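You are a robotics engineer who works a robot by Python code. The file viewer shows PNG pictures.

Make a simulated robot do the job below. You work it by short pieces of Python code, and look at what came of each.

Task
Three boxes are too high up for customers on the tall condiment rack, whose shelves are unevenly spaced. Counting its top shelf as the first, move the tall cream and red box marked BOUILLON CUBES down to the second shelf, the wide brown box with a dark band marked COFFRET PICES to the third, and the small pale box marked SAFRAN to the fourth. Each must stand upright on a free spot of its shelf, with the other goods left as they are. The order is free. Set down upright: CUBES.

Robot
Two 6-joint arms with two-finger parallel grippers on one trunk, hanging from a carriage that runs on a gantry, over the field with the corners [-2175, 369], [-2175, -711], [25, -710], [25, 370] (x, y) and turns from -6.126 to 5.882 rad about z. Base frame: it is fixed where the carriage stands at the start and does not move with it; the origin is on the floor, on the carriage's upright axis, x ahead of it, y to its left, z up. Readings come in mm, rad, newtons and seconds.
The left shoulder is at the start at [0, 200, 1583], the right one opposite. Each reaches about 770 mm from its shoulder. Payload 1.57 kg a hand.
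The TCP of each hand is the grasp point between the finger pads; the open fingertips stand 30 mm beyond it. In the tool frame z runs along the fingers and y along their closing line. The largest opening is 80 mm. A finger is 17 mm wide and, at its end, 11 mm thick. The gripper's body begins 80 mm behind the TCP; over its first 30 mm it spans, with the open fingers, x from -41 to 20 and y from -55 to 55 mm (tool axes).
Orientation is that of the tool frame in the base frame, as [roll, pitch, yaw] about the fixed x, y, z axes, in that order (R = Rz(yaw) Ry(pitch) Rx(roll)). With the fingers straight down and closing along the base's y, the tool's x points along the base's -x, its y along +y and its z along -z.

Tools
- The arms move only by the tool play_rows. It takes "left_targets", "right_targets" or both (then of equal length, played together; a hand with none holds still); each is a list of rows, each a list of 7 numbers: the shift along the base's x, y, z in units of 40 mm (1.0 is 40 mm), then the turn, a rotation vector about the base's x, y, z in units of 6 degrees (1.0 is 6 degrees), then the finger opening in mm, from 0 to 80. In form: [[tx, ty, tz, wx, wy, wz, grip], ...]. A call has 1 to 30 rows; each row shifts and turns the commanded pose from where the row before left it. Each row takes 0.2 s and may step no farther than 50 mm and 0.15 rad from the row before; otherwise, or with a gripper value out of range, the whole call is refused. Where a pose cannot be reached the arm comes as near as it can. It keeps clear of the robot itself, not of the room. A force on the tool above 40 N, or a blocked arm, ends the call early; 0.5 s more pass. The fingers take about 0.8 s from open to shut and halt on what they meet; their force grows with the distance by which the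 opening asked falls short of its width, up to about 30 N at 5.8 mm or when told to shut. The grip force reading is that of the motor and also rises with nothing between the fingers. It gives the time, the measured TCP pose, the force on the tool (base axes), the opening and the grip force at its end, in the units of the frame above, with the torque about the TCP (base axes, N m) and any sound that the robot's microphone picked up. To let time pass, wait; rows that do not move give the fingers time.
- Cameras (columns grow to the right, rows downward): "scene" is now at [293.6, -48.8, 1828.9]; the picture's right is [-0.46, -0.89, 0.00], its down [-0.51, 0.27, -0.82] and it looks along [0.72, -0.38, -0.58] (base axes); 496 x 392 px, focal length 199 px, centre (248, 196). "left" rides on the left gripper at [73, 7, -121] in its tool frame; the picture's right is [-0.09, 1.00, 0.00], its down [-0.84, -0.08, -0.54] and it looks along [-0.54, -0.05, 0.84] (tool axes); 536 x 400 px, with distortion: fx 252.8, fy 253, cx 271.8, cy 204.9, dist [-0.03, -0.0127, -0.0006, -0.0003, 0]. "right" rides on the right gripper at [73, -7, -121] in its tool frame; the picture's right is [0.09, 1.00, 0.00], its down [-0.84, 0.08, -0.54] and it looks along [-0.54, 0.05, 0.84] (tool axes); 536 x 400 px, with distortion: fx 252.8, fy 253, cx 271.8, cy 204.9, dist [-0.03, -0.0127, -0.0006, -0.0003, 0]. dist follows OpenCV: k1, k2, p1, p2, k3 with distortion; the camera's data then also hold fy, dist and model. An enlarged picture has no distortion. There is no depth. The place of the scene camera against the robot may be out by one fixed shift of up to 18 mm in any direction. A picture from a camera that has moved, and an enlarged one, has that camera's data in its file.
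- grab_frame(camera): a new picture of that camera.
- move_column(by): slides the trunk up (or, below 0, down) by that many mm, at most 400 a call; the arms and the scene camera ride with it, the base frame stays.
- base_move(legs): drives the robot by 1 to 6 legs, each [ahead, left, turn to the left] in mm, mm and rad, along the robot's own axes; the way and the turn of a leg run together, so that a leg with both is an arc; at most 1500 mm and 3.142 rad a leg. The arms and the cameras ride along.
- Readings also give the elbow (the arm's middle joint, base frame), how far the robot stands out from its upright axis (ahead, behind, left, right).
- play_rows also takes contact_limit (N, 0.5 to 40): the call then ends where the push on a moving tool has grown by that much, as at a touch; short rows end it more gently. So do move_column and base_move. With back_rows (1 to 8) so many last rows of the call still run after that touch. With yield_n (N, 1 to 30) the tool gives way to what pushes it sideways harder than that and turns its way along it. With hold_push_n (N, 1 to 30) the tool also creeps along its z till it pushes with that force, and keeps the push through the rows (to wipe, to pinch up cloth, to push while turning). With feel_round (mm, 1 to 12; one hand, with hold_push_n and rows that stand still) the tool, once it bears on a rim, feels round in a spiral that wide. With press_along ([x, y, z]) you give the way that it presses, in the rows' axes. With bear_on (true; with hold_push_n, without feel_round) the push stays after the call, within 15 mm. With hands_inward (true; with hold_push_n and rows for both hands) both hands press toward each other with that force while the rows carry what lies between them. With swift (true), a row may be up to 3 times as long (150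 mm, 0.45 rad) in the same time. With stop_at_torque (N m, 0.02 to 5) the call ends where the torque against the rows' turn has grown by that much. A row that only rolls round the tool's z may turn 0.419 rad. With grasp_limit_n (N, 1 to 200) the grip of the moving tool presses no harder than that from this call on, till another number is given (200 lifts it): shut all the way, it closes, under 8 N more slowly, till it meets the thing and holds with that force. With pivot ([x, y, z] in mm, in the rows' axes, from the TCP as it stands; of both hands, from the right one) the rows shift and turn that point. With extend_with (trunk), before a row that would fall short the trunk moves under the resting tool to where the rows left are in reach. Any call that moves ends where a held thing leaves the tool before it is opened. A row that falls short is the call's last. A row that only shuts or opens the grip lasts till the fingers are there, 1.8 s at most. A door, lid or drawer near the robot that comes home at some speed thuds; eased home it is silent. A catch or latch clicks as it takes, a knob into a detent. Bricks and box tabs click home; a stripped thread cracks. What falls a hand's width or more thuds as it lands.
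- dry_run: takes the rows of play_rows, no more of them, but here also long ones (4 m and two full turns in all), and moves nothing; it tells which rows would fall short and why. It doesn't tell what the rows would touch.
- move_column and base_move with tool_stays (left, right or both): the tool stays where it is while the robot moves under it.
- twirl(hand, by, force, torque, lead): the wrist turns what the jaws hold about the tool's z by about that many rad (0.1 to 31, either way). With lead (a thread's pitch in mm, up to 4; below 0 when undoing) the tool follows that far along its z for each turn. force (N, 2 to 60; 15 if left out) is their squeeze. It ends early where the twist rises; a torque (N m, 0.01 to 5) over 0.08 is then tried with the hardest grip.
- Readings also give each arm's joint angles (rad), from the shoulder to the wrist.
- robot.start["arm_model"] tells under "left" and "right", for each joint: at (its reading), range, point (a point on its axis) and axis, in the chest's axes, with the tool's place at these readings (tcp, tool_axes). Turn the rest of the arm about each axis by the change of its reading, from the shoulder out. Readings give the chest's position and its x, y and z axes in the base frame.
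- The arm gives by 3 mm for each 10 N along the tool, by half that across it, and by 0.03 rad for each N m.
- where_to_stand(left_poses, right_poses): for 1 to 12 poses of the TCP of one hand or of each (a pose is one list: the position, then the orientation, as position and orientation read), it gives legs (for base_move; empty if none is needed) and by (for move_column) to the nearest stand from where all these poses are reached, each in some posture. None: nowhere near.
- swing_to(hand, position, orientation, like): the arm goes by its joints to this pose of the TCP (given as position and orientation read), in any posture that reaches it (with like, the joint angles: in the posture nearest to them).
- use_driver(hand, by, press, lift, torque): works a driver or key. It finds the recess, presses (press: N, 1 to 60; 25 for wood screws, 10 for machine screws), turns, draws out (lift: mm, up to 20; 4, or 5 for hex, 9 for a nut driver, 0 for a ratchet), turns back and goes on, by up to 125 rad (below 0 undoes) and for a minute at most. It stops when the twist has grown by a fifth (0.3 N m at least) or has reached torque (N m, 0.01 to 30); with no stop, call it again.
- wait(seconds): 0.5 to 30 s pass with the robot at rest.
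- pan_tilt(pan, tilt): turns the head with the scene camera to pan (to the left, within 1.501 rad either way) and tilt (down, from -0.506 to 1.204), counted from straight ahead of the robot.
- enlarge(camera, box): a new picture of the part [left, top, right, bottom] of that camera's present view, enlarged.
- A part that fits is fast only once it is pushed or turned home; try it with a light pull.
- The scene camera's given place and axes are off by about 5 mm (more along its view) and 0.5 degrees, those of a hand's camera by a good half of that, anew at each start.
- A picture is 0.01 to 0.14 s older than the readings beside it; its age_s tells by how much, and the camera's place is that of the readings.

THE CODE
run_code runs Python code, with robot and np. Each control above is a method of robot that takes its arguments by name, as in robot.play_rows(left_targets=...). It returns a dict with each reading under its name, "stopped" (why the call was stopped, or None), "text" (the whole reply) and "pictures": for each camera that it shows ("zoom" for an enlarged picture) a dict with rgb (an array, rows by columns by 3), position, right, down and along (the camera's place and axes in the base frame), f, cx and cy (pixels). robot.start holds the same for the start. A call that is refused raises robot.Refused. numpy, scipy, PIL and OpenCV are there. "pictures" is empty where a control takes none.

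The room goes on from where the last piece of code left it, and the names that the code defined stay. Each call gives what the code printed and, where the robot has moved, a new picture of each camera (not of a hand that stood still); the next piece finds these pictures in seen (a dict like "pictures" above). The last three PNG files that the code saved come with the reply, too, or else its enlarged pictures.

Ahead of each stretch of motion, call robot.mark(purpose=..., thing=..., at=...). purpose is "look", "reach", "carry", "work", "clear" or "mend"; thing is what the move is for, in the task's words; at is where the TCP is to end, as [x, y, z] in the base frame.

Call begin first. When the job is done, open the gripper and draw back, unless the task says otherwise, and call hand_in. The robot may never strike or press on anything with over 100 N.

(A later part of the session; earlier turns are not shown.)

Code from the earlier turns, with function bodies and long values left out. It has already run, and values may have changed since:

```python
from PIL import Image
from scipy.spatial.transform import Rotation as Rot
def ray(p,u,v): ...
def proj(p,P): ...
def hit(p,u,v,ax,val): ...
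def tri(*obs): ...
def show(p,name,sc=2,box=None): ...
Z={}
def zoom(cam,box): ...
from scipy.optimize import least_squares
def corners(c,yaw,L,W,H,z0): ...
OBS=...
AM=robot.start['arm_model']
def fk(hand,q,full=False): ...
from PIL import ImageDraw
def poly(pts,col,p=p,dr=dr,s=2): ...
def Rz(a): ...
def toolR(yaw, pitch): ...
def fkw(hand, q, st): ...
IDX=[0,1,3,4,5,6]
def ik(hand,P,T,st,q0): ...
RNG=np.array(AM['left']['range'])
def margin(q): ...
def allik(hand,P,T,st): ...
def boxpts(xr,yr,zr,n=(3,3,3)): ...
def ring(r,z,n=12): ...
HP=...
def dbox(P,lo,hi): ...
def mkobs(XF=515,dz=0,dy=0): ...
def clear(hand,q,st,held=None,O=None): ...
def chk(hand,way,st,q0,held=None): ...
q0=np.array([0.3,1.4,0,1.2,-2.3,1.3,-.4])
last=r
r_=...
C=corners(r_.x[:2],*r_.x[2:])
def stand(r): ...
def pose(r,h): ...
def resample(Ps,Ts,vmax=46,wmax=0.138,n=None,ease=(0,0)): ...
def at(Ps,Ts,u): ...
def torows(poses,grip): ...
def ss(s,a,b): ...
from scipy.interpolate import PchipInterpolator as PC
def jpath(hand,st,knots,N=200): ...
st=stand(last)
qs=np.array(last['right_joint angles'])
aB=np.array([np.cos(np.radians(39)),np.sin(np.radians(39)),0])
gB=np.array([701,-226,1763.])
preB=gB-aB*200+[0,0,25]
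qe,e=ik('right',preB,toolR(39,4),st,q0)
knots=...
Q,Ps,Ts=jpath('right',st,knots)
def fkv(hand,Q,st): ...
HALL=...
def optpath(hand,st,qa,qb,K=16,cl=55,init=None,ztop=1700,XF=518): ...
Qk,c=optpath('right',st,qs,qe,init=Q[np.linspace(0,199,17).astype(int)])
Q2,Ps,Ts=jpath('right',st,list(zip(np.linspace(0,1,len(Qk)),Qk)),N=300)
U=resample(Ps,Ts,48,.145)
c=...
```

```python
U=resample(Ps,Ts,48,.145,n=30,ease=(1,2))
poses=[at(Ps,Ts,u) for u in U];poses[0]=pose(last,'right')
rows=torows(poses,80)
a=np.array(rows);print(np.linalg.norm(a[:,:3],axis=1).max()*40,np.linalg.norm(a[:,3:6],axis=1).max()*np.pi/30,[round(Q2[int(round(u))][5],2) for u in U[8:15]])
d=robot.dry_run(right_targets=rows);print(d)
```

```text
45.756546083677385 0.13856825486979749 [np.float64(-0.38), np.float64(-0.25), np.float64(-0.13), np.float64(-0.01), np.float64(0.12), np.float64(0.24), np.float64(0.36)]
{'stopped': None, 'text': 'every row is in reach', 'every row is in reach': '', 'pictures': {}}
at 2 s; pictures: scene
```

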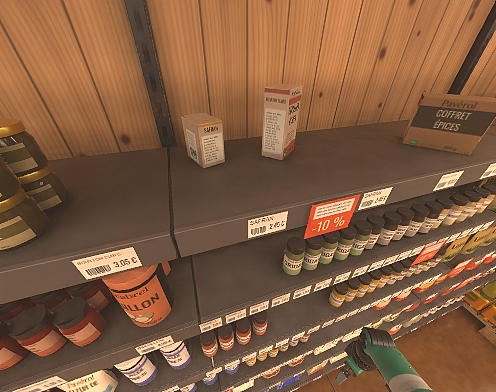

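```python
best=None
for ea in [(0,2),(1,2),(2,1),(2,2),(1,1),(0,3),(1,3),(3,1)]:
    U=resample(Ps,Ts,48,.145,n=30,ease=ea)
    poses=[at(Ps,Ts,u) for u in U];poses[0]=pose(last,'right');rw=torows(poses,80);a=np.array(rw)
    ok=np.linalg.norm(a[:,:3],axis=1).max()*40<49.5 and np.linalg.norm(a[:,3:6],axis=1).max()*np.pi/30<.149
    m=min(abs(np.interp(u,np.arange(len(Q2)),Q2[:,5])) for u in U)
    if ok and (best is None or m>best[0]): best=(m,ea,rw)
print(best[:2]);rows=best[2]
d=robot.dry_run(right_targets=rows);print(d['text'])
if d['text'].startswith('every'):
    robot.mark(purpose='reach',thing='BOUILLON CUBES box',at=[float(x) for x in preB])
    last=robot.play_rows(right_targets=rows);print(last['text'])
```

```text
(np.float64(0.058593597584744535), (2, 1))
every row is in reach
t: 8.9
left_position: [218.1, 230.6, 1049.4]
left_orientation: [3.141, 0.5, -2.998]
left_wrist_force: [-1.0, 0.0, -0.1]
left_wrist_torque: [0.03, -0.03, 0.02]
left_opening: 79.8
left_gripper_force: 0.1
left_joint angles: [0.0, -0.429, 0.0, 1.726, 0.0, -0.796, 0.0]
left_elbow: [-102.2, 183.7, 1343.1]
right_position: [546.8, -349.1, 1787.0]
right_orientation: [-3.139, -1.502, 0.678]
right_wrist_force: [0.3, -0.2, -0.1]
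right_wrist_torque: [0.02, 0.03, 0.01]
right_opening: 80.1
right_gripper_force: 0.1
right_joint angles: [0.883, 1.374, 0.0, 1.312, -1.74, 1.566, -0.45]
right_elbow: [274.3, -400.3, 1604.8]
right joints allow a turn about the tool's z of: [3.316, -2.443]
trunk travel left (down, up): [-632.0, 4.0]
robot x, y, heading: [22.2, 0.8, 0.148]
stands out: [523.0, 151.0, 263.0, 594.0]
chest position: [19.7, -0.1, 1632.8]
chest axes: [[0.9896, 0.1439, 0.0], [-0.1439, 0.9896, 0.0], [0.0, 0.0, 1.0]]
head pan, tilt: [-0.48, 0.616]
at 9 s; pictures: scene, right
```

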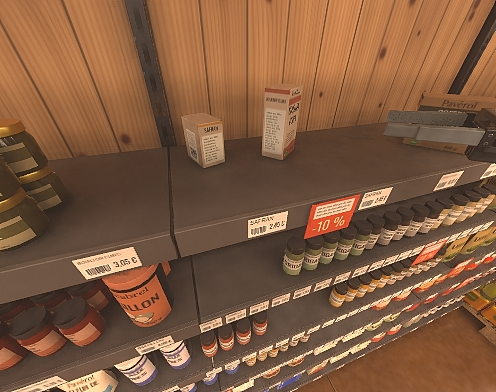

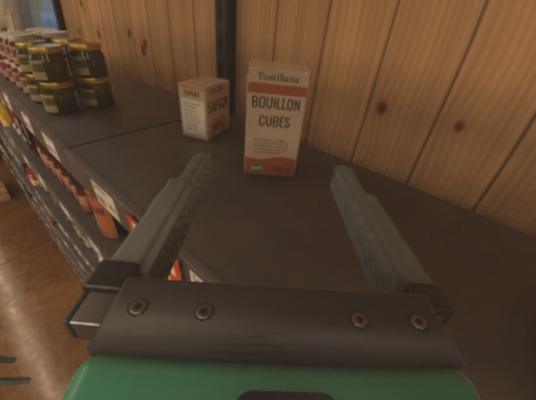

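```python
S2=dict(seen)
Z['hb']=zoom('right',[160,50,340,184]);Z['ft']=zoom('scene',[376,85,476,164]);Z['hr']=zoom('right',[0,110,220,290])
show(Z['hb'],'hb.png',2);show(Z['ft'],'ft.png',2);show(Z['hr'],'hr.png',2)
print({a:b for a,b in Z['hb'].items() if a!='rgb'})
```

```text
{'position': array([ 452.8, -417.7, 1868.7]), 'right': array([ 0.629, -0.772,  0.091]), 'down': array([-0.418, -0.434, -0.798]), 'along': array([ 0.655,  0.464, -0.596]), 'f': 729.3, 'cx': 332.6, 'cy': 455.7, 'age_s': 0.016}
at 9 s; pictures: hb.png, ft.png, hr.png
```

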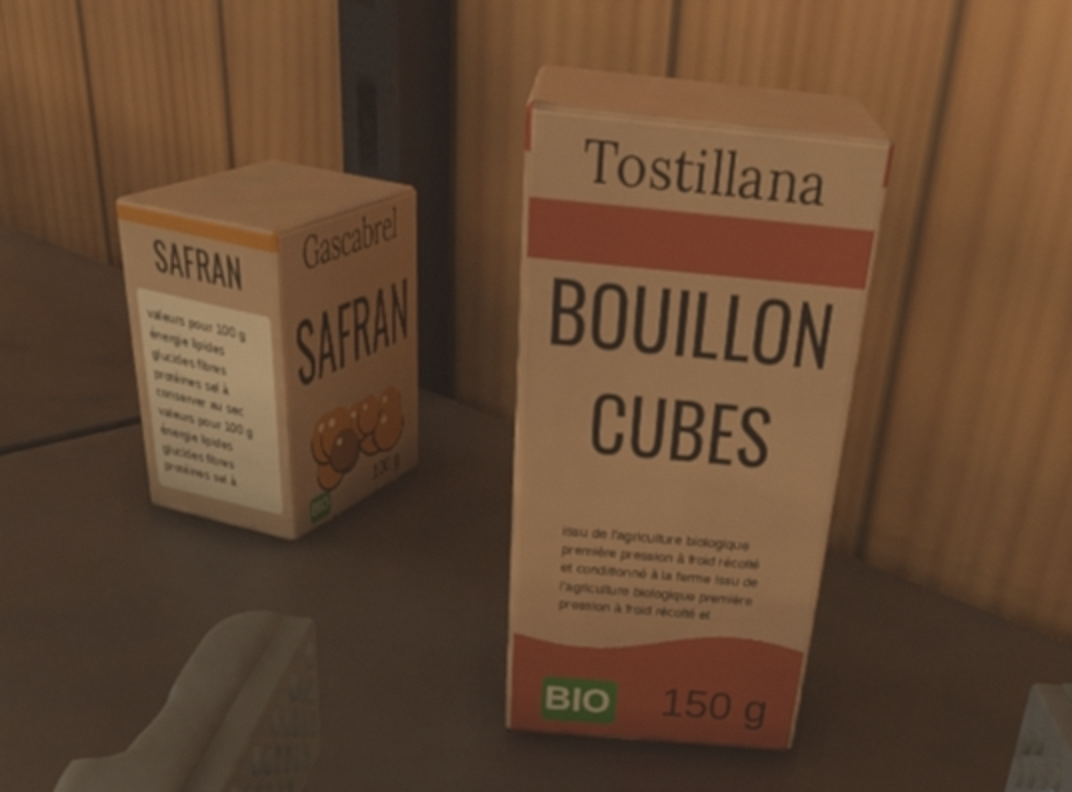

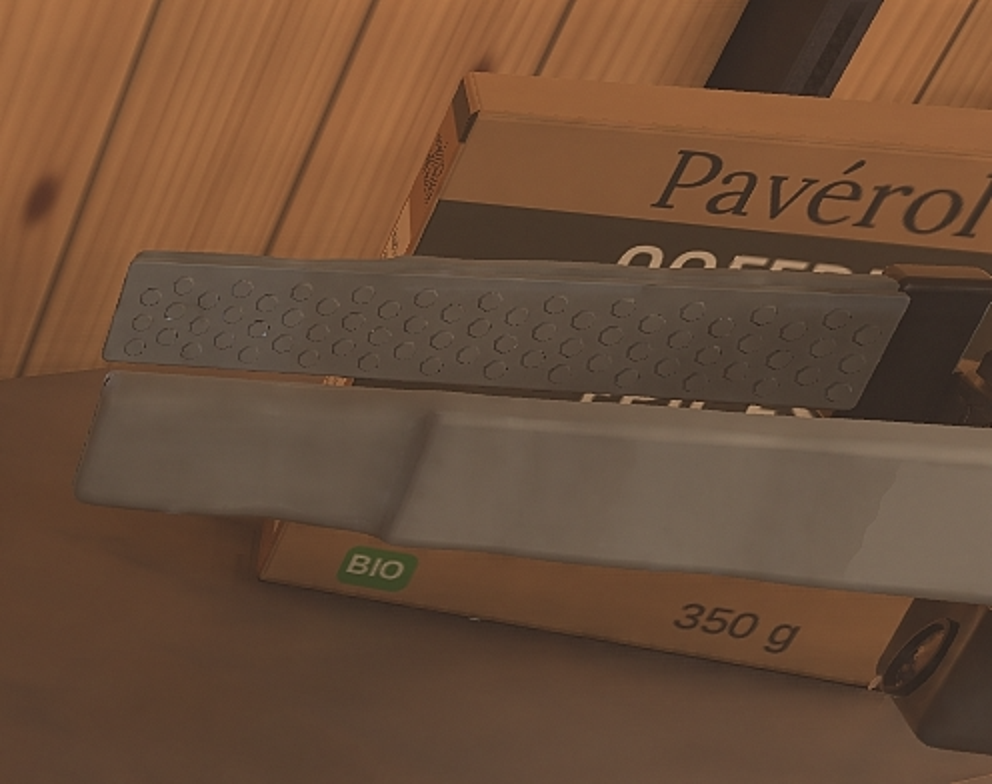

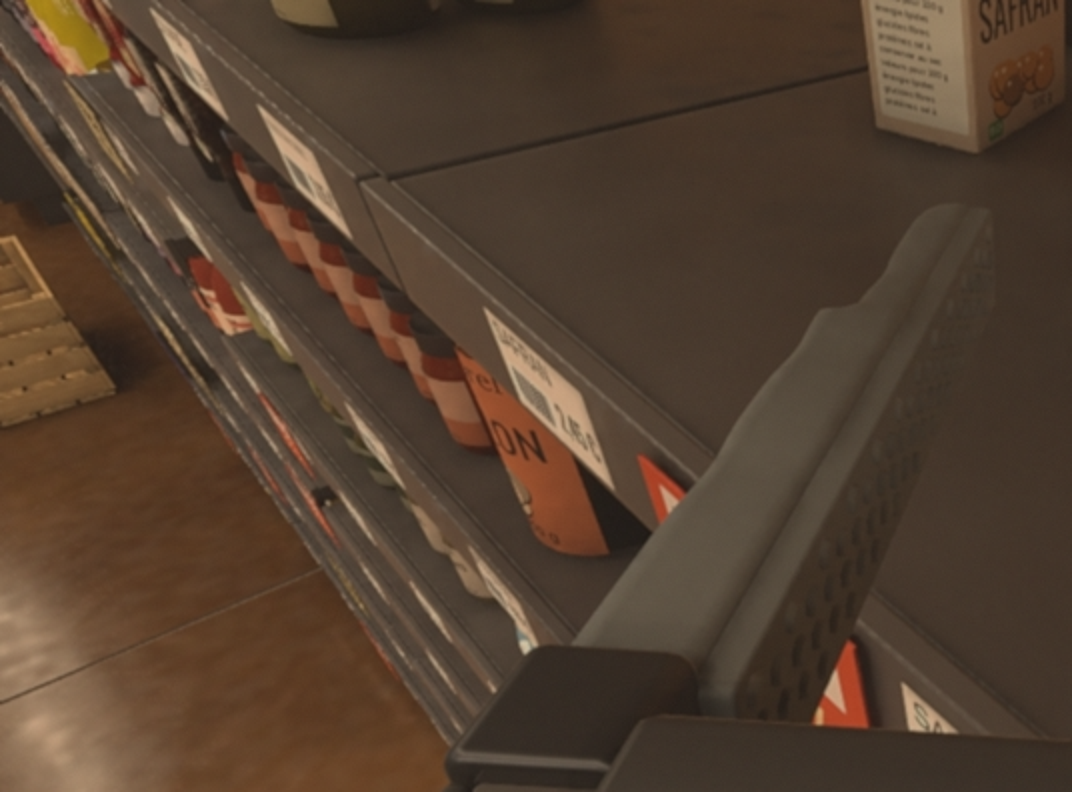

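```python
CAMOF={}  # picture -> camera name
for k in Z: CAMOF[k]='scene'
for k in('f','l1'): CAMOF[k]='left'
for k in('r0c','hb','hr'): CAMOF[k]='right'
def corr(p,c):
    M=np.column_stack([p['right'],p['down'],p['along']]);u,_,vt=np.linalg.svd(M);M=u@vt
    M2=M@Rot.from_rotvec(c[3:6]).as_matrix();q=dict(p)
    q['position']=np.array(p['position'])+M@c[:3];q['right'],q['down'],q['along']=M2.T;return q
OBS['s'].append(('hb',dict(nlb=(152,502),nrb=(293,541),frb=(417,467),nlt=(116,200),nrt=(279,230),frt=(416,186),flt=(272,159))))
OBS['b'].append(('hb',dict(nrb=(505,730),frb=(793,750),nrt=(527,103),frt=(893,142),nlt=(541,64),flt=(857,97))))
OBS['c']=[('c0',dict(flb=(54,621),nlb=(665,688),flt=(198,105),nlt=(921,121))),('c1',dict(flb=(21,611),nlb=(718,736),flt=(250,122),frt=(238,85)))]
Pr,Tr=pose(last,'right');P0,T0=pose(robot.start,'right')
KN=[('ft',Pr+Tr@[8.5,40,30],(135,258)),('ft',Pr+Tr@[-8.5,40,30],(102,361)),('ft',Pr+Tr@[-8.5,-51,30],(75,499)),
    ('hb',Pr+Tr@[8.5,-40,30],(317,619)),('hb',Pr+Tr@[8.5,40,30],(1031,685)),('hand',P0+T0@[0,51,30],(130,683))]
PT={'labTL':[('r1',68,375),('hr',483,307)],'labTR':[('r1',396,298),('hr',584,400)],'labBR':[('r1',374,443),('hr',614,489)],'labBL':[('r1',68,521),('hr',517,390),('f2',324,84)],
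 'tagTL':[('r1',592,253),('hr',638,454)],'tagBL':[('r1',527,529),('f2',757,78)],'rail':[('g',372,362),('hr',360,182)],
 'cur':[('f',555,411),('d',742,650),('l1',388,299)],'cur2':[('f',569,346),('d',743,676),('l1',411,237)],
 'cu3':[('f',29,451),('r0c',528,392)],'cu3b':[('f',142,380),('r0c',644,360)],'cu2':[('f',204,438),('r0c',778,440)]}
BX={'s':[727,-58,.30,75,49,83],'b':[709,-220,-.89,65,50,134],'c':[628,-608,.63,127,66,108]}
def BA():
    names=list(PT);cams=['scene','right','left'];bk=list(BX)
    x0=np.concatenate([np.zeros(18),[1698],np.concatenate([BX[k] for k in bk]),np.concatenate([tri(*[(Z[p],u/2,v/2) for p,u,v in PT[n]])[0] for n in names])])
    def un(x):
        C={c:x[6*i:6*i+6] for i,c in enumerate(cams)};B={k:x[19+6*i:25+6*i] for i,k in enumerate(bk)};o=19+6*len(bk)
        return C,x[18],B,{n:x[o+3*i:o+3*i+3] for i,n in enumerate(names)}
    def f(x):
        C,z0,B,X=un(x);cache={}
        def e(p,P,uv,sg=.8):
            if p not in cache: cache[p]=corr(Z[p],C[CAMOF[p]])
            q=cache[p];dep=(P-q['position'])@q['along']
            return (proj(q,P)-np.array(uv)/2)/q['f']*dep/np.hypot(sg,dep*.002)
        R=[C['scene'][:3]/12,C['scene'][3:]/.009,C['right'][:3]/2,C['right'][3:]/.005,C['left'][:3]/2,C['left'][3:]/.005]
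        for k in bk:
            cs=corners(B[k][:2],*B[k][2:],z0)
            R+=[e(p,cs[n],uv) for p,d in OBS[k] for n,uv in d.items()]
        R+=[e(p,P,uv,1.2) for p,P,uv in KN]
        R+=[e(p,X[n],(u,v)) for n in names for p,u,v in PT[n]]
        return np.concatenate(R)
    r=least_squares(f,x0,x_scale='jac');C,z0,B,X=un(r.x)
    print('rms',np.sqrt(np.mean(r.fun**2)),'max',np.abs(r.fun).max(),'z0',z0)
    for c in C: print(c,C[c][:3],np.degrees(C[c][3:]))
    for k in B: print(k,B[k],np.degrees(B[k][2]))
    for n in X: print(n,X[n].round(1))
    return C,z0,B,X
CC,z1,BB,XX=BA()
```

```text
rms 0.4427713841099179 max 1.961244836170666 z0 1687.8585481092075
scene [-1.347  0.658 12.426] [ 0.095 -0.032 -0.465]
right [-1.353  1.708 -2.516] [-0.207 -0.113 -0.38 ]
left [ 0.397 -0.287  0.786] [0.012 0.211 0.112]
s [734.224 -51.919   0.319  74.342  49.69   84.699] 18.269792446863267
b [ 716.201 -215.487   -0.861   69.298   50.293  135.41 ] -49.35630267642231
c [ 638.329 -615.126    0.642  131.905   65.226  111.641] 36.800766621104195
labTL [ 523.9  -76.  1682.3]
labTR [ 524.8 -139.6 1681.1]
labBR [ 524.1 -138.7 1646.6]
labBL [ 523.   -75.9 1648.5]
tagTL [ 521.8 -177.7 1684.9]
tagBL [ 521.9 -178.4 1611.2]
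rail [ 524.5   21.4 1688.1]
cur [524.5 -89.2 889. ]
cur2 [523.3 -88.2 853.3]
cu3 [ 524.4 -370.5  889.9]
cu3b [ 524.  -325.5  853. ]
cu2 [ 525.3 -277.   888.1]
at 9 s; pictures: none, as the robot has not moved
```

```python
OB=mkobs(523,-10,-4)
from scipy.interpolate import CubicSpline
def dirv(y): return np.array([np.cos(np.radians(y)),np.sin(np.radians(y)),0])
def ypof(T):
    z=T[:,2];return np.degrees(np.arctan2(z[1],z[0])),np.degrees(-np.arcsin(z[2]))
def cpath(start,way,N=200):
    P0,T0=start;y0,p0=ypof(T0)
    W=np.array([[*P0,y0,p0]]+[list(w) for w in way],float)
    d=np.linalg.norm(np.diff(W[:,:3],axis=0),axis=1)+2*np.abs(np.diff(W[:,3]))+1e-3;s=np.concatenate([[0],np.cumsum(d)])
    X=PC(s,W)(np.linspace(0,s[-1],N))
    E=Rot.from_matrix(T0@toolR(y0,p0).T).as_rotvec()
    return [x[:3] for x in X],[Rot.from_rotvec(E*(1-i/(N-1))).as_matrix()@toolR(*x[3:]) for i,x in enumerate(X)]
def plan(hand,way,grip,vmax=40,wmax=.12,ease=(1,2),held=None,n=None,r=None,verbose=True,st=None,start=None,q=None):
    r=r or last;start=start or pose(r,hand);st=st or stand(r)
    Ps,Ts=cpath(start,way);U=resample(Ps,Ts,vmax,wmax,n=n,ease=ease)
    poses=[at(Ps,Ts,u) for u in U];q=np.array(r[hand+'_joint angles']) if q is None else q
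    for P,T in poses[1:]:
        q,e=ik(hand,P,T,st,q);c=clear(hand,q,st,held)
        if verbose: print(P.round(),round(ypof(T)[0]),q[IDX].round(2),'e%.1f m%.2f'%(e,margin(q)),{k:v for k,v in c.items() if v[0]<35})
    plan.q=q;plan.end=poses[-1]
    return torows(poses,grip)
yB=np.degrees(BB['b'][2])+90;cB=np.array([*BB['b'][:2],z1+62]);aB=dirv(yB)
chk('right',[(*(cB-15*aB),yB,4),(*(cB-15*aB+[0,0,18]),yB,4)],stand(last),np.array(last['right_joint angles']))
rows=plan('right',[(*(cB-110*aB+[0,0,5]),yB,4),(*(cB-68*aB),yB,4)],80)
d=robot.dry_run(right_targets=rows+[[*(aB*53/40),0,0,0,80]]);print(d['text'])
if d['text'].startswith('every'):
    robot.mark(purpose='reach',thing='BOUILLON CUBES box',at=[float(x) for x in cB-15*aB])
    last=robot.play_rows(right_targets=rows);print(last['text'])
    Z['hb2']=zoom('right',[150,20,400,207]);CAMOF['hb2']='right';show(Z['hb2'],'hb2.png',2)
```

```text
(np.float64(704.8192349018258), np.float64(-225.25776838279745), np.float64(1749.8585481092075), np.float64(40.64369732357769), 4) [ 0.49  1.55  0.62 -1.94  1.19 -0.88] e0.0 m0.59 {'body': (25, 's1'), 'fore': (18, 's1')}
(np.float64(704.8192349018258), np.float64(-225.25776838279745), np.float64(1767.8585481092075), np.float64(40.64369732357769), 4) [ 0.49  1.63  0.51 -1.93  1.18 -0.91] e0.0 m0.47 {'body': (43, 's1'), 'fore': (35, 's1')}
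[ 560. -341. 1780.] 39 [ 0.85  1.36  1.29 -1.76  1.55 -0.48] e0.0 m0.46 {}
[ 586. -322. 1769.] 40 [ 0.78  1.36  1.23 -1.81  1.51 -0.53] e0.0 m0.50 {}
[ 613. -303. 1760.] 41 [ 0.71  1.36  1.16 -1.85  1.46 -0.59] e0.0 m0.55 {}
[ 639. -282. 1754.] 41 [ 0.65  1.38  1.07 -1.9   1.4  -0.65] e0.0 m0.61 {'body': (29, 's1')}
[ 656. -267. 1751.] 41 [ 0.6   1.41  1.   -1.92  1.36 -0.69] e0.0 m0.65 {'body': (26, 's1')}
[ 665. -260. 1750.] 41 [ 0.58  1.42  0.95 -1.93  1.33 -0.71] e0.0 m0.67 {'body': (25, 's1')}
every row is in reach
t: 10.6
left_position: [218.1, 230.7, 1049.4]
left_orientation: [3.141, 0.5, -2.998]
left_wrist_force: [-0.3, 0.4, 0.3]
left_wrist_torque: [0.01, 0.0, -0.02]
left_opening: 79.8
left_gripper_force: 0.0
left_joint angles: [0.0, -0.429, 0.0, 1.726, 0.0, -0.796, 0.0]
left_elbow: [-102.2, 183.7, 1343.1]
right_position: [664.4, -261.1, 1751.8]
right_orientation: [3.141, -1.499, 0.709]
right_wrist_force: [0.4, -0.5, -0.2]
right_wrist_torque: [0.0, 0.01, -0.02]
right_opening: 80.1
right_gripper_force: 0.1
right_joint angles: [0.585, 1.426, 0.0, 0.948, -1.93, 1.335, -0.71]
right_elbow: [324.0, -327.5, 1621.3]
right joints allow a turn about the tool's z of: [3.665, -2.269]
trunk travel left (down, up): [-632.0, 4.0]
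robot x, y, heading: [22.2, 0.8, 0.148]
stands out: [653.0, 151.0, 263.0, 530.0]
chest position: [19.7, -0.1, 1632.8]
chest axes: [[0.9896, 0.1439, 0.0], [-0.1439, 0.9896, 0.0], [0.0, 0.0, 1.0]]
head pan, tilt: [-0.48, 0.616]
at 11 s; pictures: scene, right, hb2.png
```

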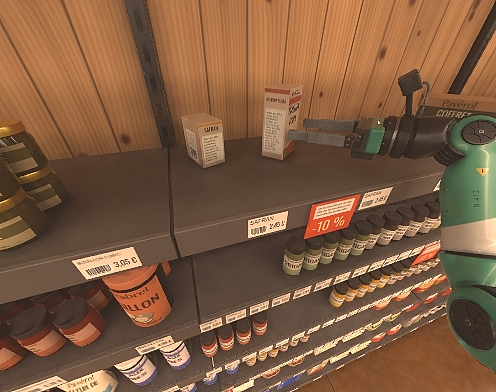

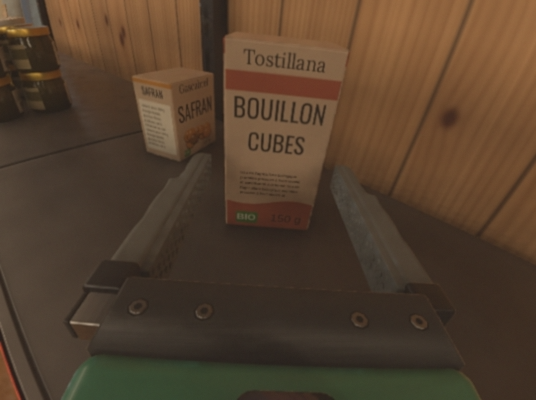

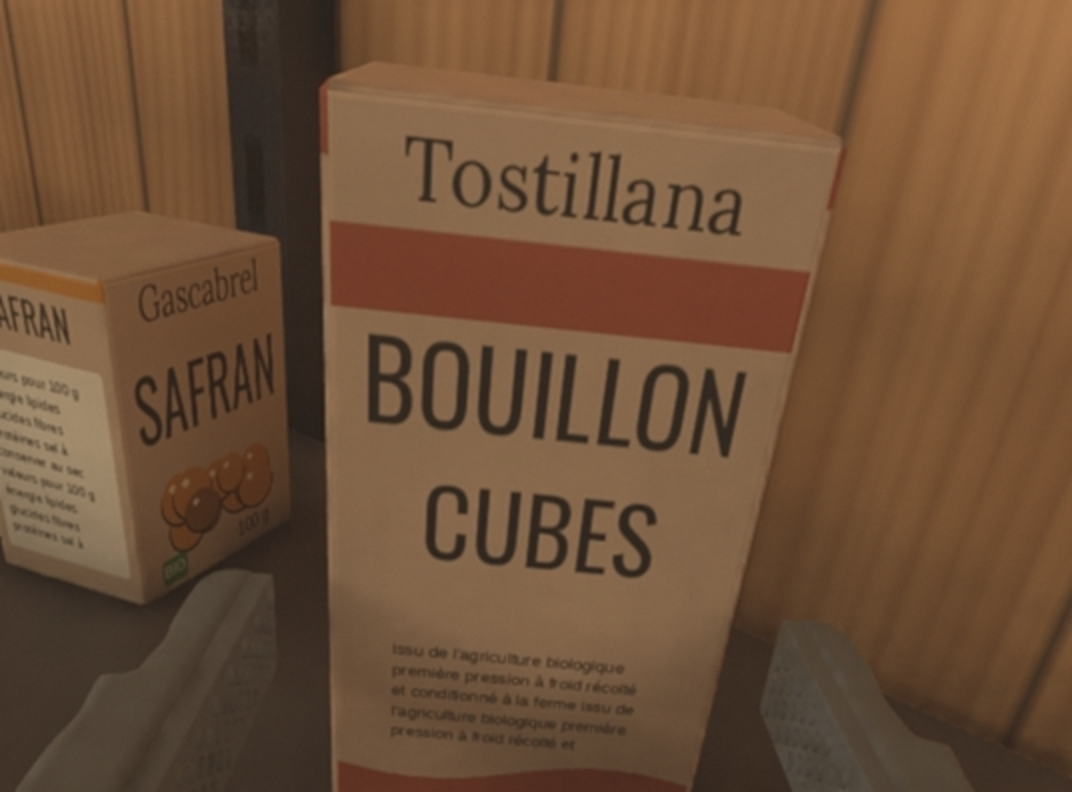

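```python
OBS['b'].append(('hb2',dict(nrt=(320,84),frt=(846,143),nlt=(371,60),flt=(772,106))))
OBS['s'].append(('hb2',dict(nrb=(141,604),frb=(290,522),nrt=(104,279),frt=(279,238),flt=(139,209))))
Z['hb3']=zoom('right',[190,140,360,267]);CAMOF['hb3']='right';show(Z['hb3'],'hb3.png',2)
Z['arm']=zoom('scene',[330,55,496,186]);CAMOF['arm']='scene';show(Z['arm'],'arm.png',2)
Pr,Tr=pose(last,'right')
KN+=[('hb2',Pr+Tr@[8.5,-40,30],(273,573)),('hb2',Pr+Tr@[8.5,40,30],(781,621))]
CC,z1,BB,XX=BA()
p=corr(Z['arm'],CC['scene']);im=Image.open('arm.png').convert('RGB');dr=ImageDraw.Draw(im)
for yy in(-20,20):
    poly([Pr+Tr@[a,yy,b] for a,b in((45,-103),(98,-103),(98,-150),(45,-150),(45,-103))],'red',p,dr)
poly([Pr+Tr@[0,0,b] for b in(30,-225)],'yellow',p,dr)
im.save('arm.png')
print('box in tool',Tr.T@(np.array([*BB['b'][:2],z1+62])-Pr))
```

```text
rms 0.48796489826995415 max 1.9351586858303742 z0 1687.5217094220716
scene [-0.974  0.653 12.943] [ 0.078 -0.026 -0.475]
right [ 0.078  1.685 -1.922] [-0.225 -0.264 -0.476]
left [ 0.199 -0.207  0.684] [-0.002  0.179  0.085]
s [733.541 -52.44    0.319  73.685  49.582  84.759] 18.267330155462037
b [ 716.308 -215.87    -0.859   69.199   50.334  135.35 ] -49.20096705521721
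c [ 638.565 -615.616    0.643  131.925   65.357  111.602] 36.83956343668453
labTL [ 524.1  -76.5 1681.9]
labTR [ 525.1 -140.1 1680.7]
labBR [ 524.4 -139.3 1646.2]
labBL [ 523.2  -76.5 1648.1]
tagTL [ 522.2 -178.3 1684.5]
tagBL [ 522.2 -179.  1610.6]
rail [ 524.4   20.8 1687.9]
cur [524.3 -89.6 889.4]
cur2 [523.1 -88.6 853.8]
cu3 [ 523.7 -370.1  890.8]
cu3b [ 523.5 -325.3  853.9]
cu2 [ 524.7 -277.   888.8]
box in tool [ 2.666 -0.575 68.833]
at 11 s; pictures: hb3.png, arm.png
```

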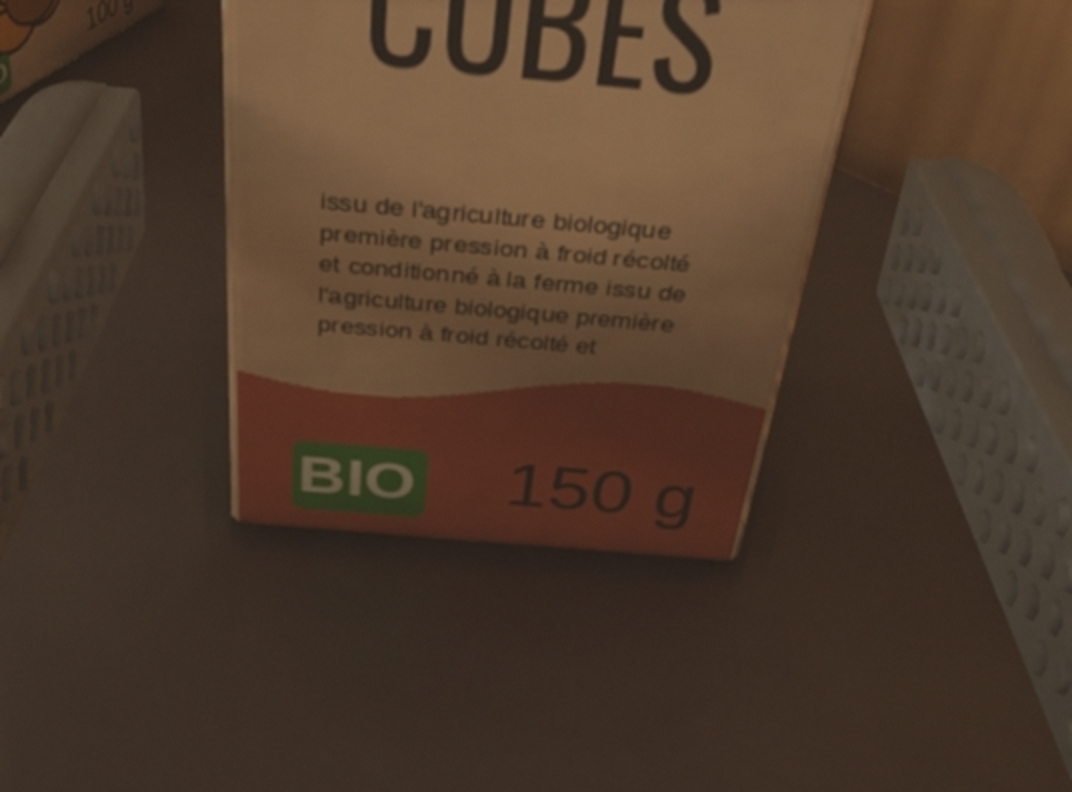

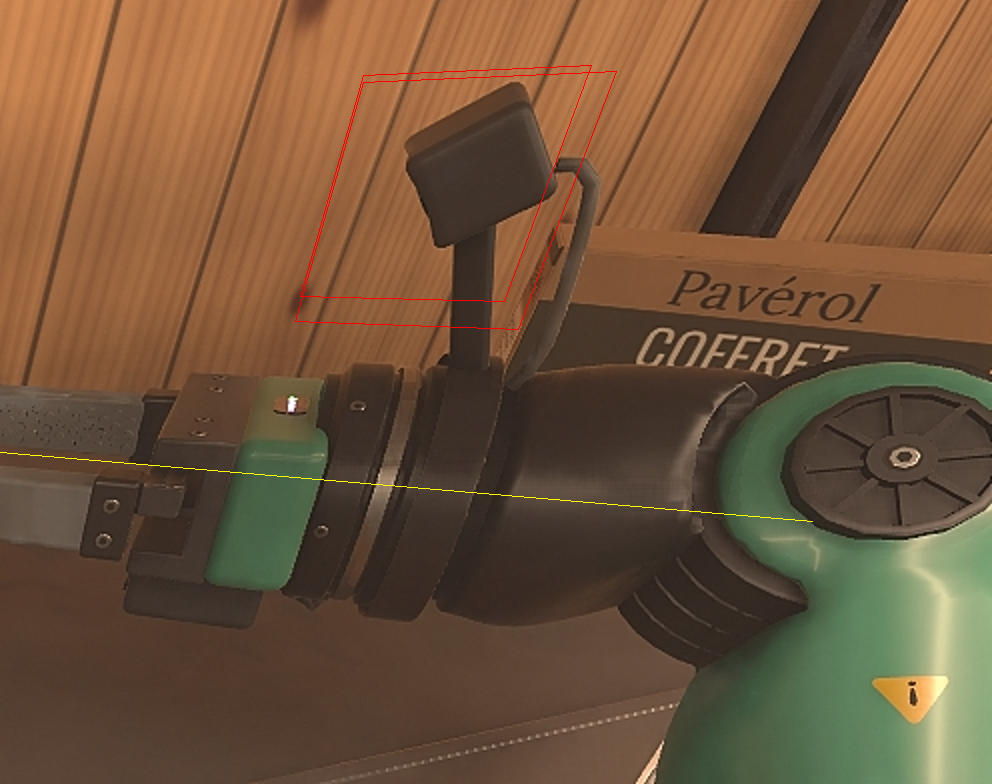

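```python
HP['cam']=boxpts((45,96),(-25,15),(-158,-112),(3,3,3))
yB=np.degrees(BB['b'][2])+90;cB=np.array([*BB['b'][:2],z1+63]);aB=dirv(yB)
gB=cB-14*aB+0.5*dirv(yB-90)
rows=plan('right',[(*gB,yB,4.1)],80,vmax=22,ease=(1,1))
rows+=[[0,0,0,0,0,0,80],[0,0,0,0,0,0,0]]
last=robot.play_rows(right_targets=rows,grasp_limit_n=18)
def brief(r,hs=('right',)):
    print('t',r['t'],'stopped',r['stopped'],'stand',np.round(stand(r),3))
    for h in hs: print(h,r[h+'_position'],np.round(ypof(pose(r,h)[1]),1),'F',r[h+'_wrist_force'],'T',r[h+'_wrist_torque'],'open',r[h+'_opening'],r[h+'_gripper_force'],r[h+'_joint angles'])
    for l in r['text'].split('\n'):
        if not l.startswith(('t:','left_','right_','trunk','robot x','stands','chest','head','left joints','right joints')): print('  |',l)
brief(last)
```

```text
[ 671. -255. 1752.] 41 [ 0.57  1.44  0.9  -1.94  1.31 -0.73] e0.0 m0.69 {'body': (27, 's1'), 'fore': (33, 's1')}
[ 685. -243. 1751.] 41 [ 0.53  1.48  0.8  -1.95  1.27 -0.78] e0.0 m0.68 {'body': (27, 's1'), 'fore': (26, 's1')}
[ 699. -231. 1751.] 41 [ 0.5   1.53  0.67 -1.94  1.22 -0.85] e0.0 m0.63 {'body': (26, 's1'), 'fore': (21, 's1')}
[ 706. -225. 1751.] 41 [ 0.49  1.57  0.58 -1.93  1.19 -0.9 ] e0.0 m0.55 {'body': (26, 's1'), 'fore': (19, 's1')}
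t 13.0 stopped None stand [  19.7     -0.1      0.144 1632.9  ]
right [705.2, -224.6, 1750.3] [40.6  4. ] F [-0.5, 0.1, 0.7] T [0.03, 0.01, -0.01] open 68.8 15.8 [0.49, 1.562, 0.0, 0.595, -1.934, 1.192, -0.895]
at 13 s; pictures: scene, right
```

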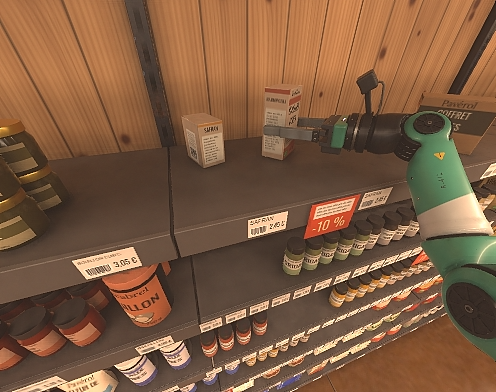

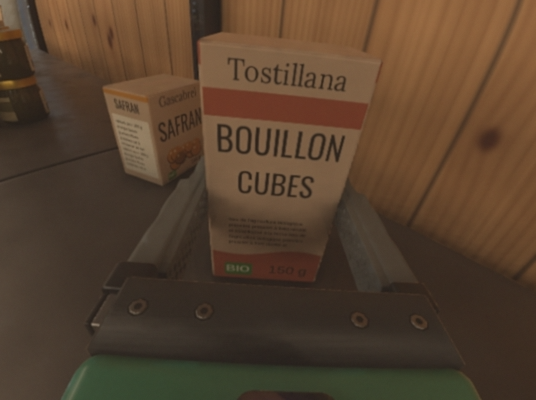

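```python
def cz(k): return corr(Z[k],CC[CAMOF[k]])
XF=524.5
print('s1 rail',hit(cz('g'),372/2,362/2,0,XF),hit(cz('g'),540/2,644/2,0,XF))
print('s2 rail',hit(cz('h'),398/2,350/2,0,XF),hit(cz('h'),470/2,475/2,0,XF),hit(cz('h'),355/2,362/2,0,XF),hit(cz('h'),437/2,492/2,0,XF))
print('s3 rail',hit(cz('d'),410/2,612/2,0,XF),'label',hit(cz('d'),495/2,572/2,0,XF),hit(cz('d'),507/2,605/2,0,XF))
print('origan',hit(cz('f2'),745/2,385/2,2,1436),hit(cz('f2'),686/2,340/2,2,1440))
print('s3 paprika',hit(cz('e'),88/2,366/2,2,1150),'curcuma',hit(cz('f4'),310/2,340/2,2,1150))
print('s4 cumin',hit(cz('f4'),90/2,706/2,2,893),'rouge',hit(cz('f4'),636/2,312/2,2,893))
Z['p2']=zoom('scene',[95,225,335,375]);CAMOF['p2']='scene';show(Z['p2'],'p2.png',2)
```

```text
s1 rail [ 524.5     20.841 1687.613] [ 524.5     20.494 1640.767]
s2 rail [ 524.5     19.336 1435.461] [ 524.5     19.33  1390.961] [ 524.5     24.942 1437.495] [ 524.5     24.507 1390.668]
s3 rail [ 524.5     18.311 1146.545] label [ 524.5    -10.053 1138.588] [ 524.5     -9.245 1103.255]
origan [ 558.429 -199.357 1436.   ] [ 582.608 -188.103 1440.   ]
s3 paprika [ 558.239 -132.693 1150.   ] curcuma [ 555.582 -412.148 1150.   ]
s4 cumin [ 559.359 -341.011  893.   ] rouge [ 583.1   -721.368  893.   ]
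at 13 s; pictures: p2.png
```

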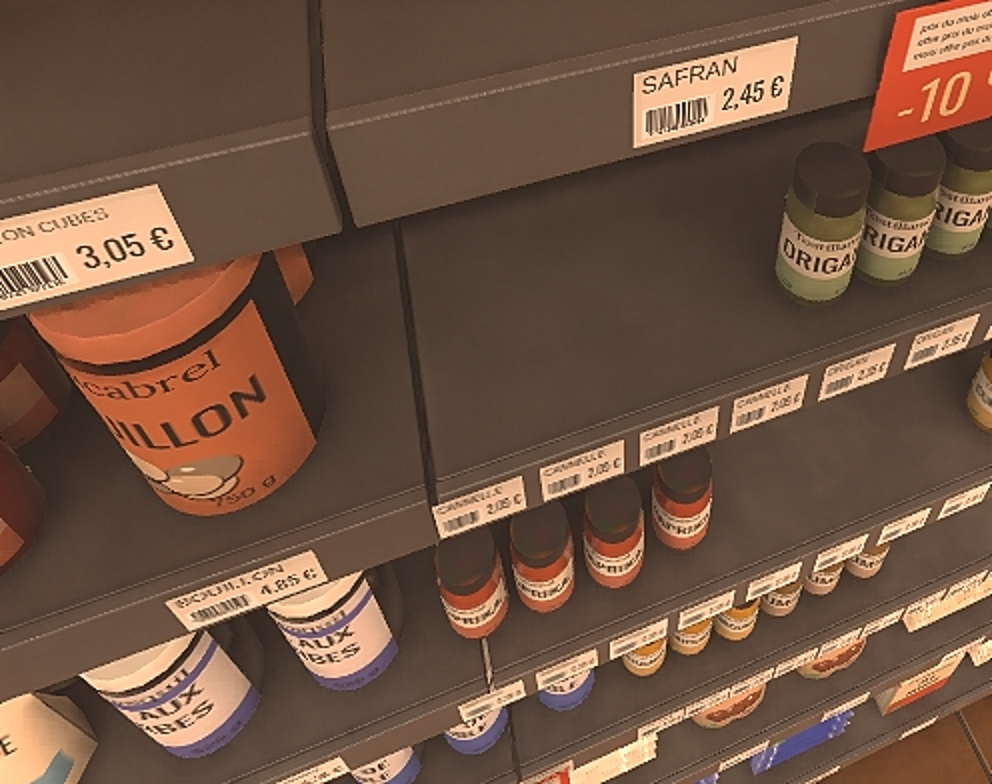

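```python
def mkobs2():
    O={};XF=523
    for i,z in enumerate((1688,1437,1147,894,590)): O['s%d'%(i+1)]=([XF,-3000,z-47],[830,3000,z])
    O['s2R']=([550,-3000,1437],[830,-184,1545]);O['s2L']=([540,55,1437],[830,3000,1615]);O['tag']=([520,-280,1610],[524,-178,1688])
    O['s3L']=([545,-160,1147],[830,3000,1340]);O['s3R']=([545,-3000,1147],[830,-395,1260])
    O['s4L']=([545,-368,894],[830,3000,1070]);O['s4R']=([535,-3000,894],[830,-710,1070]);O['low']=([518,-3000,0],[830,3000,850])
    O['tag2']=([519,-900,1355],[524,-600,1437])
    return O
OB=mkobs2()
def heldpts(k,hand,r,z0):
    P,T=pose(r,hand);b=BB[k];C=np.array(list(corners(b[:2],*b[2:],z0).values()))
    E=[C[i]*(1-t)+C[j]*t for i in range(8) for j in range(i) if bin(i^j).count('1')==1 for t in (0,.25,.5,.75,1)]
    return (np.array(E)-P)@T
hB=heldpts('b','right',last,z1);gripB=pose(last,'right')[0][2]-z1;print(gripB)
way=[(699,-230,1765,41,4),(600,-266,1775,44,4),(490,-275,1773,48,4),(442,-258,1735,51,4),(432,-205,1610,50,4),(440,-155,1532,42,4),(490,-118,1517,30,4),(584,-72,1437+gripB+9,25,4)]
rows=plan('right',way,0,vmax=38,ease=(2,2),held=hB);print(len(rows))
print(robot.dry_run(right_targets=rows)['text'])
```

```text
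62.778290577928374
[ 702. -228. 1762.] 41 [ 0.5   1.59  0.59 -1.93  1.2  -0.88] e0.0 m0.55 {'held': (11, 's1'), 'fore': (29, 's1')}
[ 682. -240. 1770.] 42 [ 0.53  1.54  0.75 -1.93  1.28 -0.79] e0.0 m0.63 {'held': (19, 's1')}
[ 648. -254. 1773.] 43 [ 0.59  1.45  0.99 -1.91  1.39 -0.65] e0.0 m0.62 {'held': (23, 's1')}
[ 612. -264. 1775.] 44 [ 0.65  1.39  1.19 -1.87  1.47 -0.54] e0.0 m0.54 {'held': (24, 's1')}
[ 575. -269. 1775.] 45 [ 0.7   1.33  1.37 -1.81  1.54 -0.43] e0.0 m0.47 {'held': (24, 's1')}
[ 538. -273. 1774.] 46 [ 0.76  1.28  1.52 -1.73  1.59 -0.33] e0.0 m0.42 {'held': (24, 's1')}
[ 501. -275. 1773.] 48 [ 0.82  1.25  1.65 -1.65  1.62 -0.24] e0.0 m0.38 {'held': (23, 's1')}
[ 466. -271. 1763.] 49 [ 0.88  1.19  1.79 -1.56  1.64 -0.16] e0.0 m0.36 {'held': (13, 'tag')}
[ 443. -259. 1737.] 51 [ 0.89  1.09  1.93 -1.51  1.65 -0.12] e0.0 m0.36 {'held': (25, 'tag')}
[ 437. -245. 1703.] 51 [ 0.88  0.97  2.04 -1.53  1.65 -0.13] e0.0 m0.36 {'fing': (22, 'tag'), 'held': (31, 'tag')}
[ 434. -231. 1669.] 51 [ 0.85  0.85  2.13 -1.56  1.64 -0.16] e0.0 m0.36 {'fing': (24, 'tag'), 'held': (34, 'tag')}
[ 432. -217. 1635.] 50 [ 0.82  0.72  2.21 -1.6   1.63 -0.21] e0.0 m0.36 {'fing': (26, 'tag')}
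[ 432. -200. 1601.] 50 [ 0.77  0.59  2.26 -1.66  1.62 -0.28] e0.0 m0.30 {'fing': (26, 'tag')}
[ 434. -183. 1568.] 48 [ 0.72  0.46  2.32 -1.75  1.58 -0.36] e0.0 m0.24 {'held': (34, 'tag')}
[ 438. -162. 1538.] 44 [ 0.63  0.31  2.39 -1.9   1.5  -0.42] e0.0 m0.18 {'held': (34, 'tag')}
[ 454. -139. 1524.] 37 [ 0.47  0.23  2.44 -2.15  1.37 -0.39] e0.0 m0.13 {'held': (29, 's2')}
[ 484. -121. 1518.] 31 [ 0.3   0.23  2.4  -2.41  1.25 -0.34] e0.0 m0.17 {'fing': (33, 's2R'), 'held': (18, 's2')}
[ 516. -103. 1513.] 28 [ 0.18  0.27  2.3  -2.57  1.15 -0.3 ] e0.0 m0.27 {'fing': (32, 's2R'), 'held': (14, 's2')}
[ 550.  -87. 1510.] 26 [ 0.1   0.34  2.16 -2.68  1.05 -0.27] e0.0 m0.19 {'fing': (33, 's2R'), 'held': (10, 's2')}
[ 573.  -77. 1509.] 25 [ 0.06  0.39  2.06 -2.71  1.   -0.27] e0.0 m0.15 {'fing': (33, 's2R'), 'held': (9, 's2')}
[ 584.  -72. 1509.] 25 [ 0.05  0.42  2.   -2.72  0.97 -0.27] e0.0 m0.14 {'fing': (32, 's2R'), 'body': (32, 's2R'), 'held': (9, 's2')}
21
every row is in reach
at 13 s; pictures: scene
```

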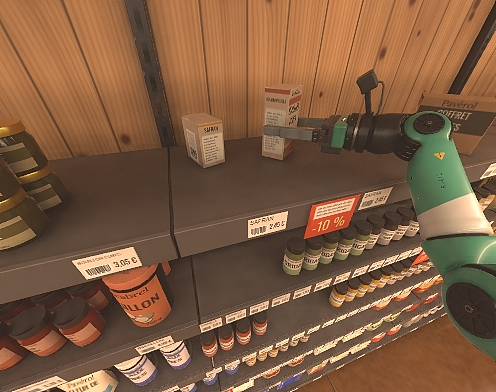

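```python
zB=1437+gripB
way=[(699,-230,1766,41,4),(600,-266,1778,44,4),(478,-277,1778,48,4),(432,-260,1745,51,4),(428,-207,1610,50,4),(440,-156,1534,42,4),(490,-119,1521,30,4),(545,-91,1517,26,4),(584,-73,zB+9,25,4)]
rows=plan('right',way,0,vmax=38,ease=(2,2),held=hB,verbose=False);print(len(rows))
d=robot.dry_run(right_targets=rows)['text'];print(d)
if d.startswith('every'):
    robot.mark(purpose='carry',thing='BOUILLON CUBES box',at=[584,-73,float(zB)])
    last=robot.play_rows(right_targets=rows);brief(last)
```

```text
22
every row is in reach
t 18.0 stopped None stand [  19.7     -0.1      0.144 1632.8  ]
right [581.9, -76.1, 1506.4] [25.3  4. ] F [-0.8, 0.0, -1.9] T [0.02, 0.04, 0.0] open 68.8 16.1 [0.068, 0.41, 0.0, 2.012, -2.697, 0.976, -0.29]
at 18 s; pictures: scene, right
```

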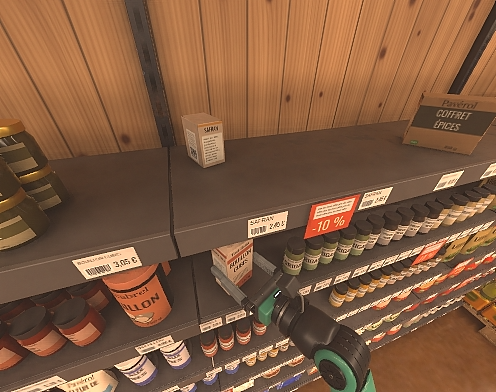

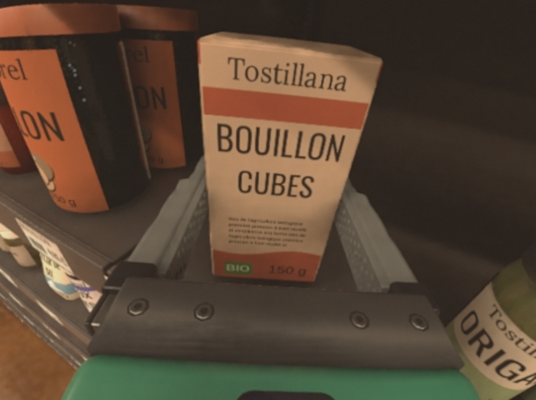

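```python
rows=[[0,0,-2.5/40,0,0,0,0]]+[[0,0,-1.5/40,0,0,0,0]]*8
last=robot.play_rows(right_targets=rows,contact_limit=3);brief(last)
```

```text
t 20.0 stopped stopped in row 8 (right hand): the force on the tool changed by as much as was asked; the commanded pose now lies on the row's line, as far along as the tool got stand [  19.8     -0.1      0.144 1632.8  ]
right [585.3, -75.0, 1499.1] [25.2  4.1] F [-0.1, 0.4, -0.2] T [0.0, -0.02, -0.01] open 68.8 16.2 [0.068, 0.4, 0.0, 1.988, -2.686, 0.946, -0.307]
  | stopped in row 8 (right hand): the force on the tool changed by as much as was asked; the commanded pose now lies on the row's line, as far along as the tool got
at 20 s; pictures: scene, right
```

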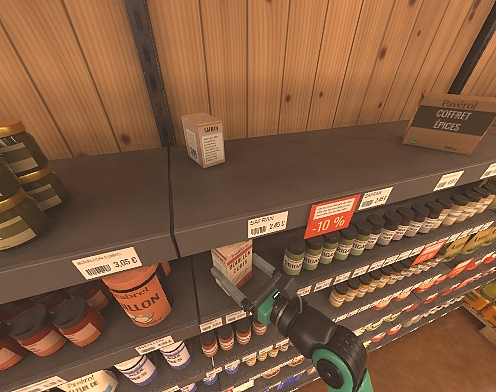

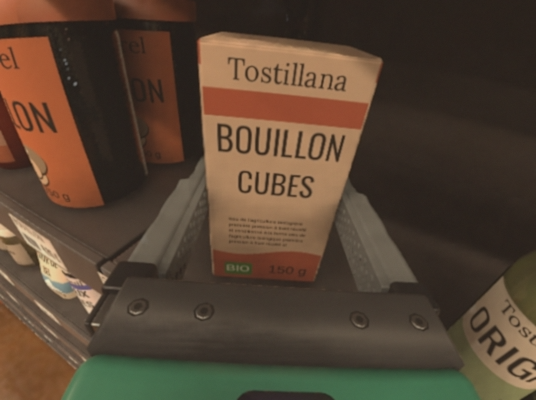

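```python
yS=np.degrees(BB['s'][2]);yC=np.degrees(BB['c'][2])
gS=np.array([*BB['s'][:2],z1+56])-16*dirv(yS);gC=np.array([*BB['c'][:2],z1+62])-18*dirv(yC)
print(gS,gC)
for ph in(-18,-21,-24,-27):
  for yb in(-570,-600,-630):
    s_=(20,yb,np.radians(ph),1633)
    ql,el=ik('left',gS,toolR(yS-1,6),s_,[1.1,1.5,0,.8,-2.6,1,-.3]);qr,er=ik('right',gC,toolR(yC,4),s_,[-.5,1.5,0,.8,-2.4,1,-.5])
    print(ph,yb,ql[IDX].round(2),round(el),min(clear('left',ql,s_).values()),qr[IDX].round(2),round(er),min(clear('right',qr,s_).values()))
```

```text
[ 718.347  -57.455 1743.522] [ 624.16  -626.409 1749.522]
-18 -570 [ 0.86  1.43  0.92 -2.83  0.92 -0.22] 0 (23, 's1') [-0.31  1.39  1.01 -2.39  1.07 -0.48] 0 (25, 's1')
-18 -600 [ 0.91  1.52  0.71 -2.73  0.81 -0.32] 0 (23, 's1') [-0.37  1.4   1.01 -2.45  1.04 -0.44] 0 (25, 's1')
-18 -630 [ 0.95  1.71  0.25 -2.51  0.59 -0.58] 2 (22, 's1') [-0.43  1.41  0.98 -2.51  1.   -0.42] 0 (25, 's1')
-21 -570 [ 0.93  1.41  0.99 -2.82  0.96 -0.21] 0 (23, 's1') [-0.36  1.43  0.91 -2.36  1.03 -0.53] 0 (25, 's1')
-21 -600 [ 0.98  1.48  0.8  -2.73  0.86 -0.31] 0 (23, 's1') [-0.42  1.44  0.91 -2.42  0.99 -0.5 ] 0 (25, 's1')
-21 -630 [ 1.03  1.62  0.46 -2.57  0.7  -0.49] 0 (23, 's1') [-0.48  1.45  0.88 -2.47  0.95 -0.47] 0 (25, 's1')
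-24 -570 [ 1.    1.39  1.05 -2.81  1.   -0.21] 0 (23, 's1') [-0.4   1.48  0.79 -2.31  0.98 -0.6 ] 0 (25, 's1')
-24 -600 [ 1.05  1.45  0.87 -2.72  0.91 -0.3 ] 0 (23, 's1') [-0.46  1.48  0.79 -2.37  0.95 -0.56] 0 (25, 's1')
-24 -630 [ 1.1   1.56  0.59 -2.6   0.78 -0.45] 0 (23, 's1') [-0.52  1.49  0.76 -2.43  0.9  -0.54] 0 (25, 's1')
-27 -570 [ 1.07  1.37  1.1  -2.8   1.03 -0.21] 0 (21, 's1') [-0.45  1.54  0.64 -2.26  0.93 -0.69] 0 (25, 's1')
-27 -600 [ 1.12  1.43  0.93 -2.71  0.94 -0.3 ] 0 (23, 's1') [-0.5   1.54  0.64 -2.32  0.89 -0.65] 0 (25, 's1')
-27 -630 [ 1.17  1.53  0.68 -2.6   0.83 -0.43] 0 (23, 's1') [-0.56  1.56  0.61 -2.36  0.84 -0.62] 0 (25, 's1')
at 20 s; pictures: none, as the robot has not moved
```

```python
P,T=pose(last,'right');a=dirv(25.2)
way=[(*(P-60*a+[0,0,3]),25.2,4),(485,-122,1510,28,4),(440,-160,1530,40,4)]
rows=[[0,0,0,0,0,0,80]]+plan('right',way,80,vmax=38,ease=(2,1))
d=robot.dry_run(right_targets=rows)['text'];print(d)
if d.startswith('every'):
    robot.mark(purpose='clear',thing='BOUILLON CUBES box',at=[440,-160,1530])
    last=robot.play_rows(right_targets=rows);brief(last)
    Z['dn1']=zoom('scene',[170,220,300,323]);CAMOF['dn1']='scene'
```

```text
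[ 575.  -80. 1499.] 25 [ 0.08  0.37  2.03 -2.69  0.96 -0.3 ] e0.0 m0.18 {'fing': (29, 's2R'), 'body': (27, 's2')}
[ 555.  -89. 1500.] 25 [ 0.1   0.32  2.13 -2.67  1.01 -0.3 ] e0.0 m0.19 {'fing': (29, 's2R'), 'body': (34, 's2')}
[ 525. -103. 1503.] 25 [ 0.15  0.25  2.26 -2.63  1.08 -0.29] e0.0 m0.23 {'fing': (29, 's2R')}
[ 494. -117. 1508.] 27 [ 0.23  0.2   2.38 -2.53  1.17 -0.31] e0.0 m0.19 {'fing': (31, 's2R')}
[ 467. -134. 1516.] 31 [ 0.37  0.19  2.45 -2.34  1.28 -0.36] e0.0 m0.11 {'fing': (34, 's2R')}
[ 446. -152. 1525.] 37 [ 0.53  0.23  2.45 -2.09  1.41 -0.4 ] e0.0 m0.11 {}
[ 440. -160. 1530.] 40 [ 0.6   0.26  2.43 -1.98  1.46 -0.41] e0.0 m0.14 {}
every row is in reach
t 22.4 stopped None stand [  19.7     -0.1      0.144 1632.8  ]
right [438.4, -158.5, 1530.1] [39.7  4. ] F [-0.1, 0.4, 0.1] T [0.01, 0.02, -0.01] open 79.7 0.1 [0.597, 0.26, 0.0, 2.436, -1.984, 1.457, -0.403]
at 22 s; pictures: scene, right, 054_zoom.png
```

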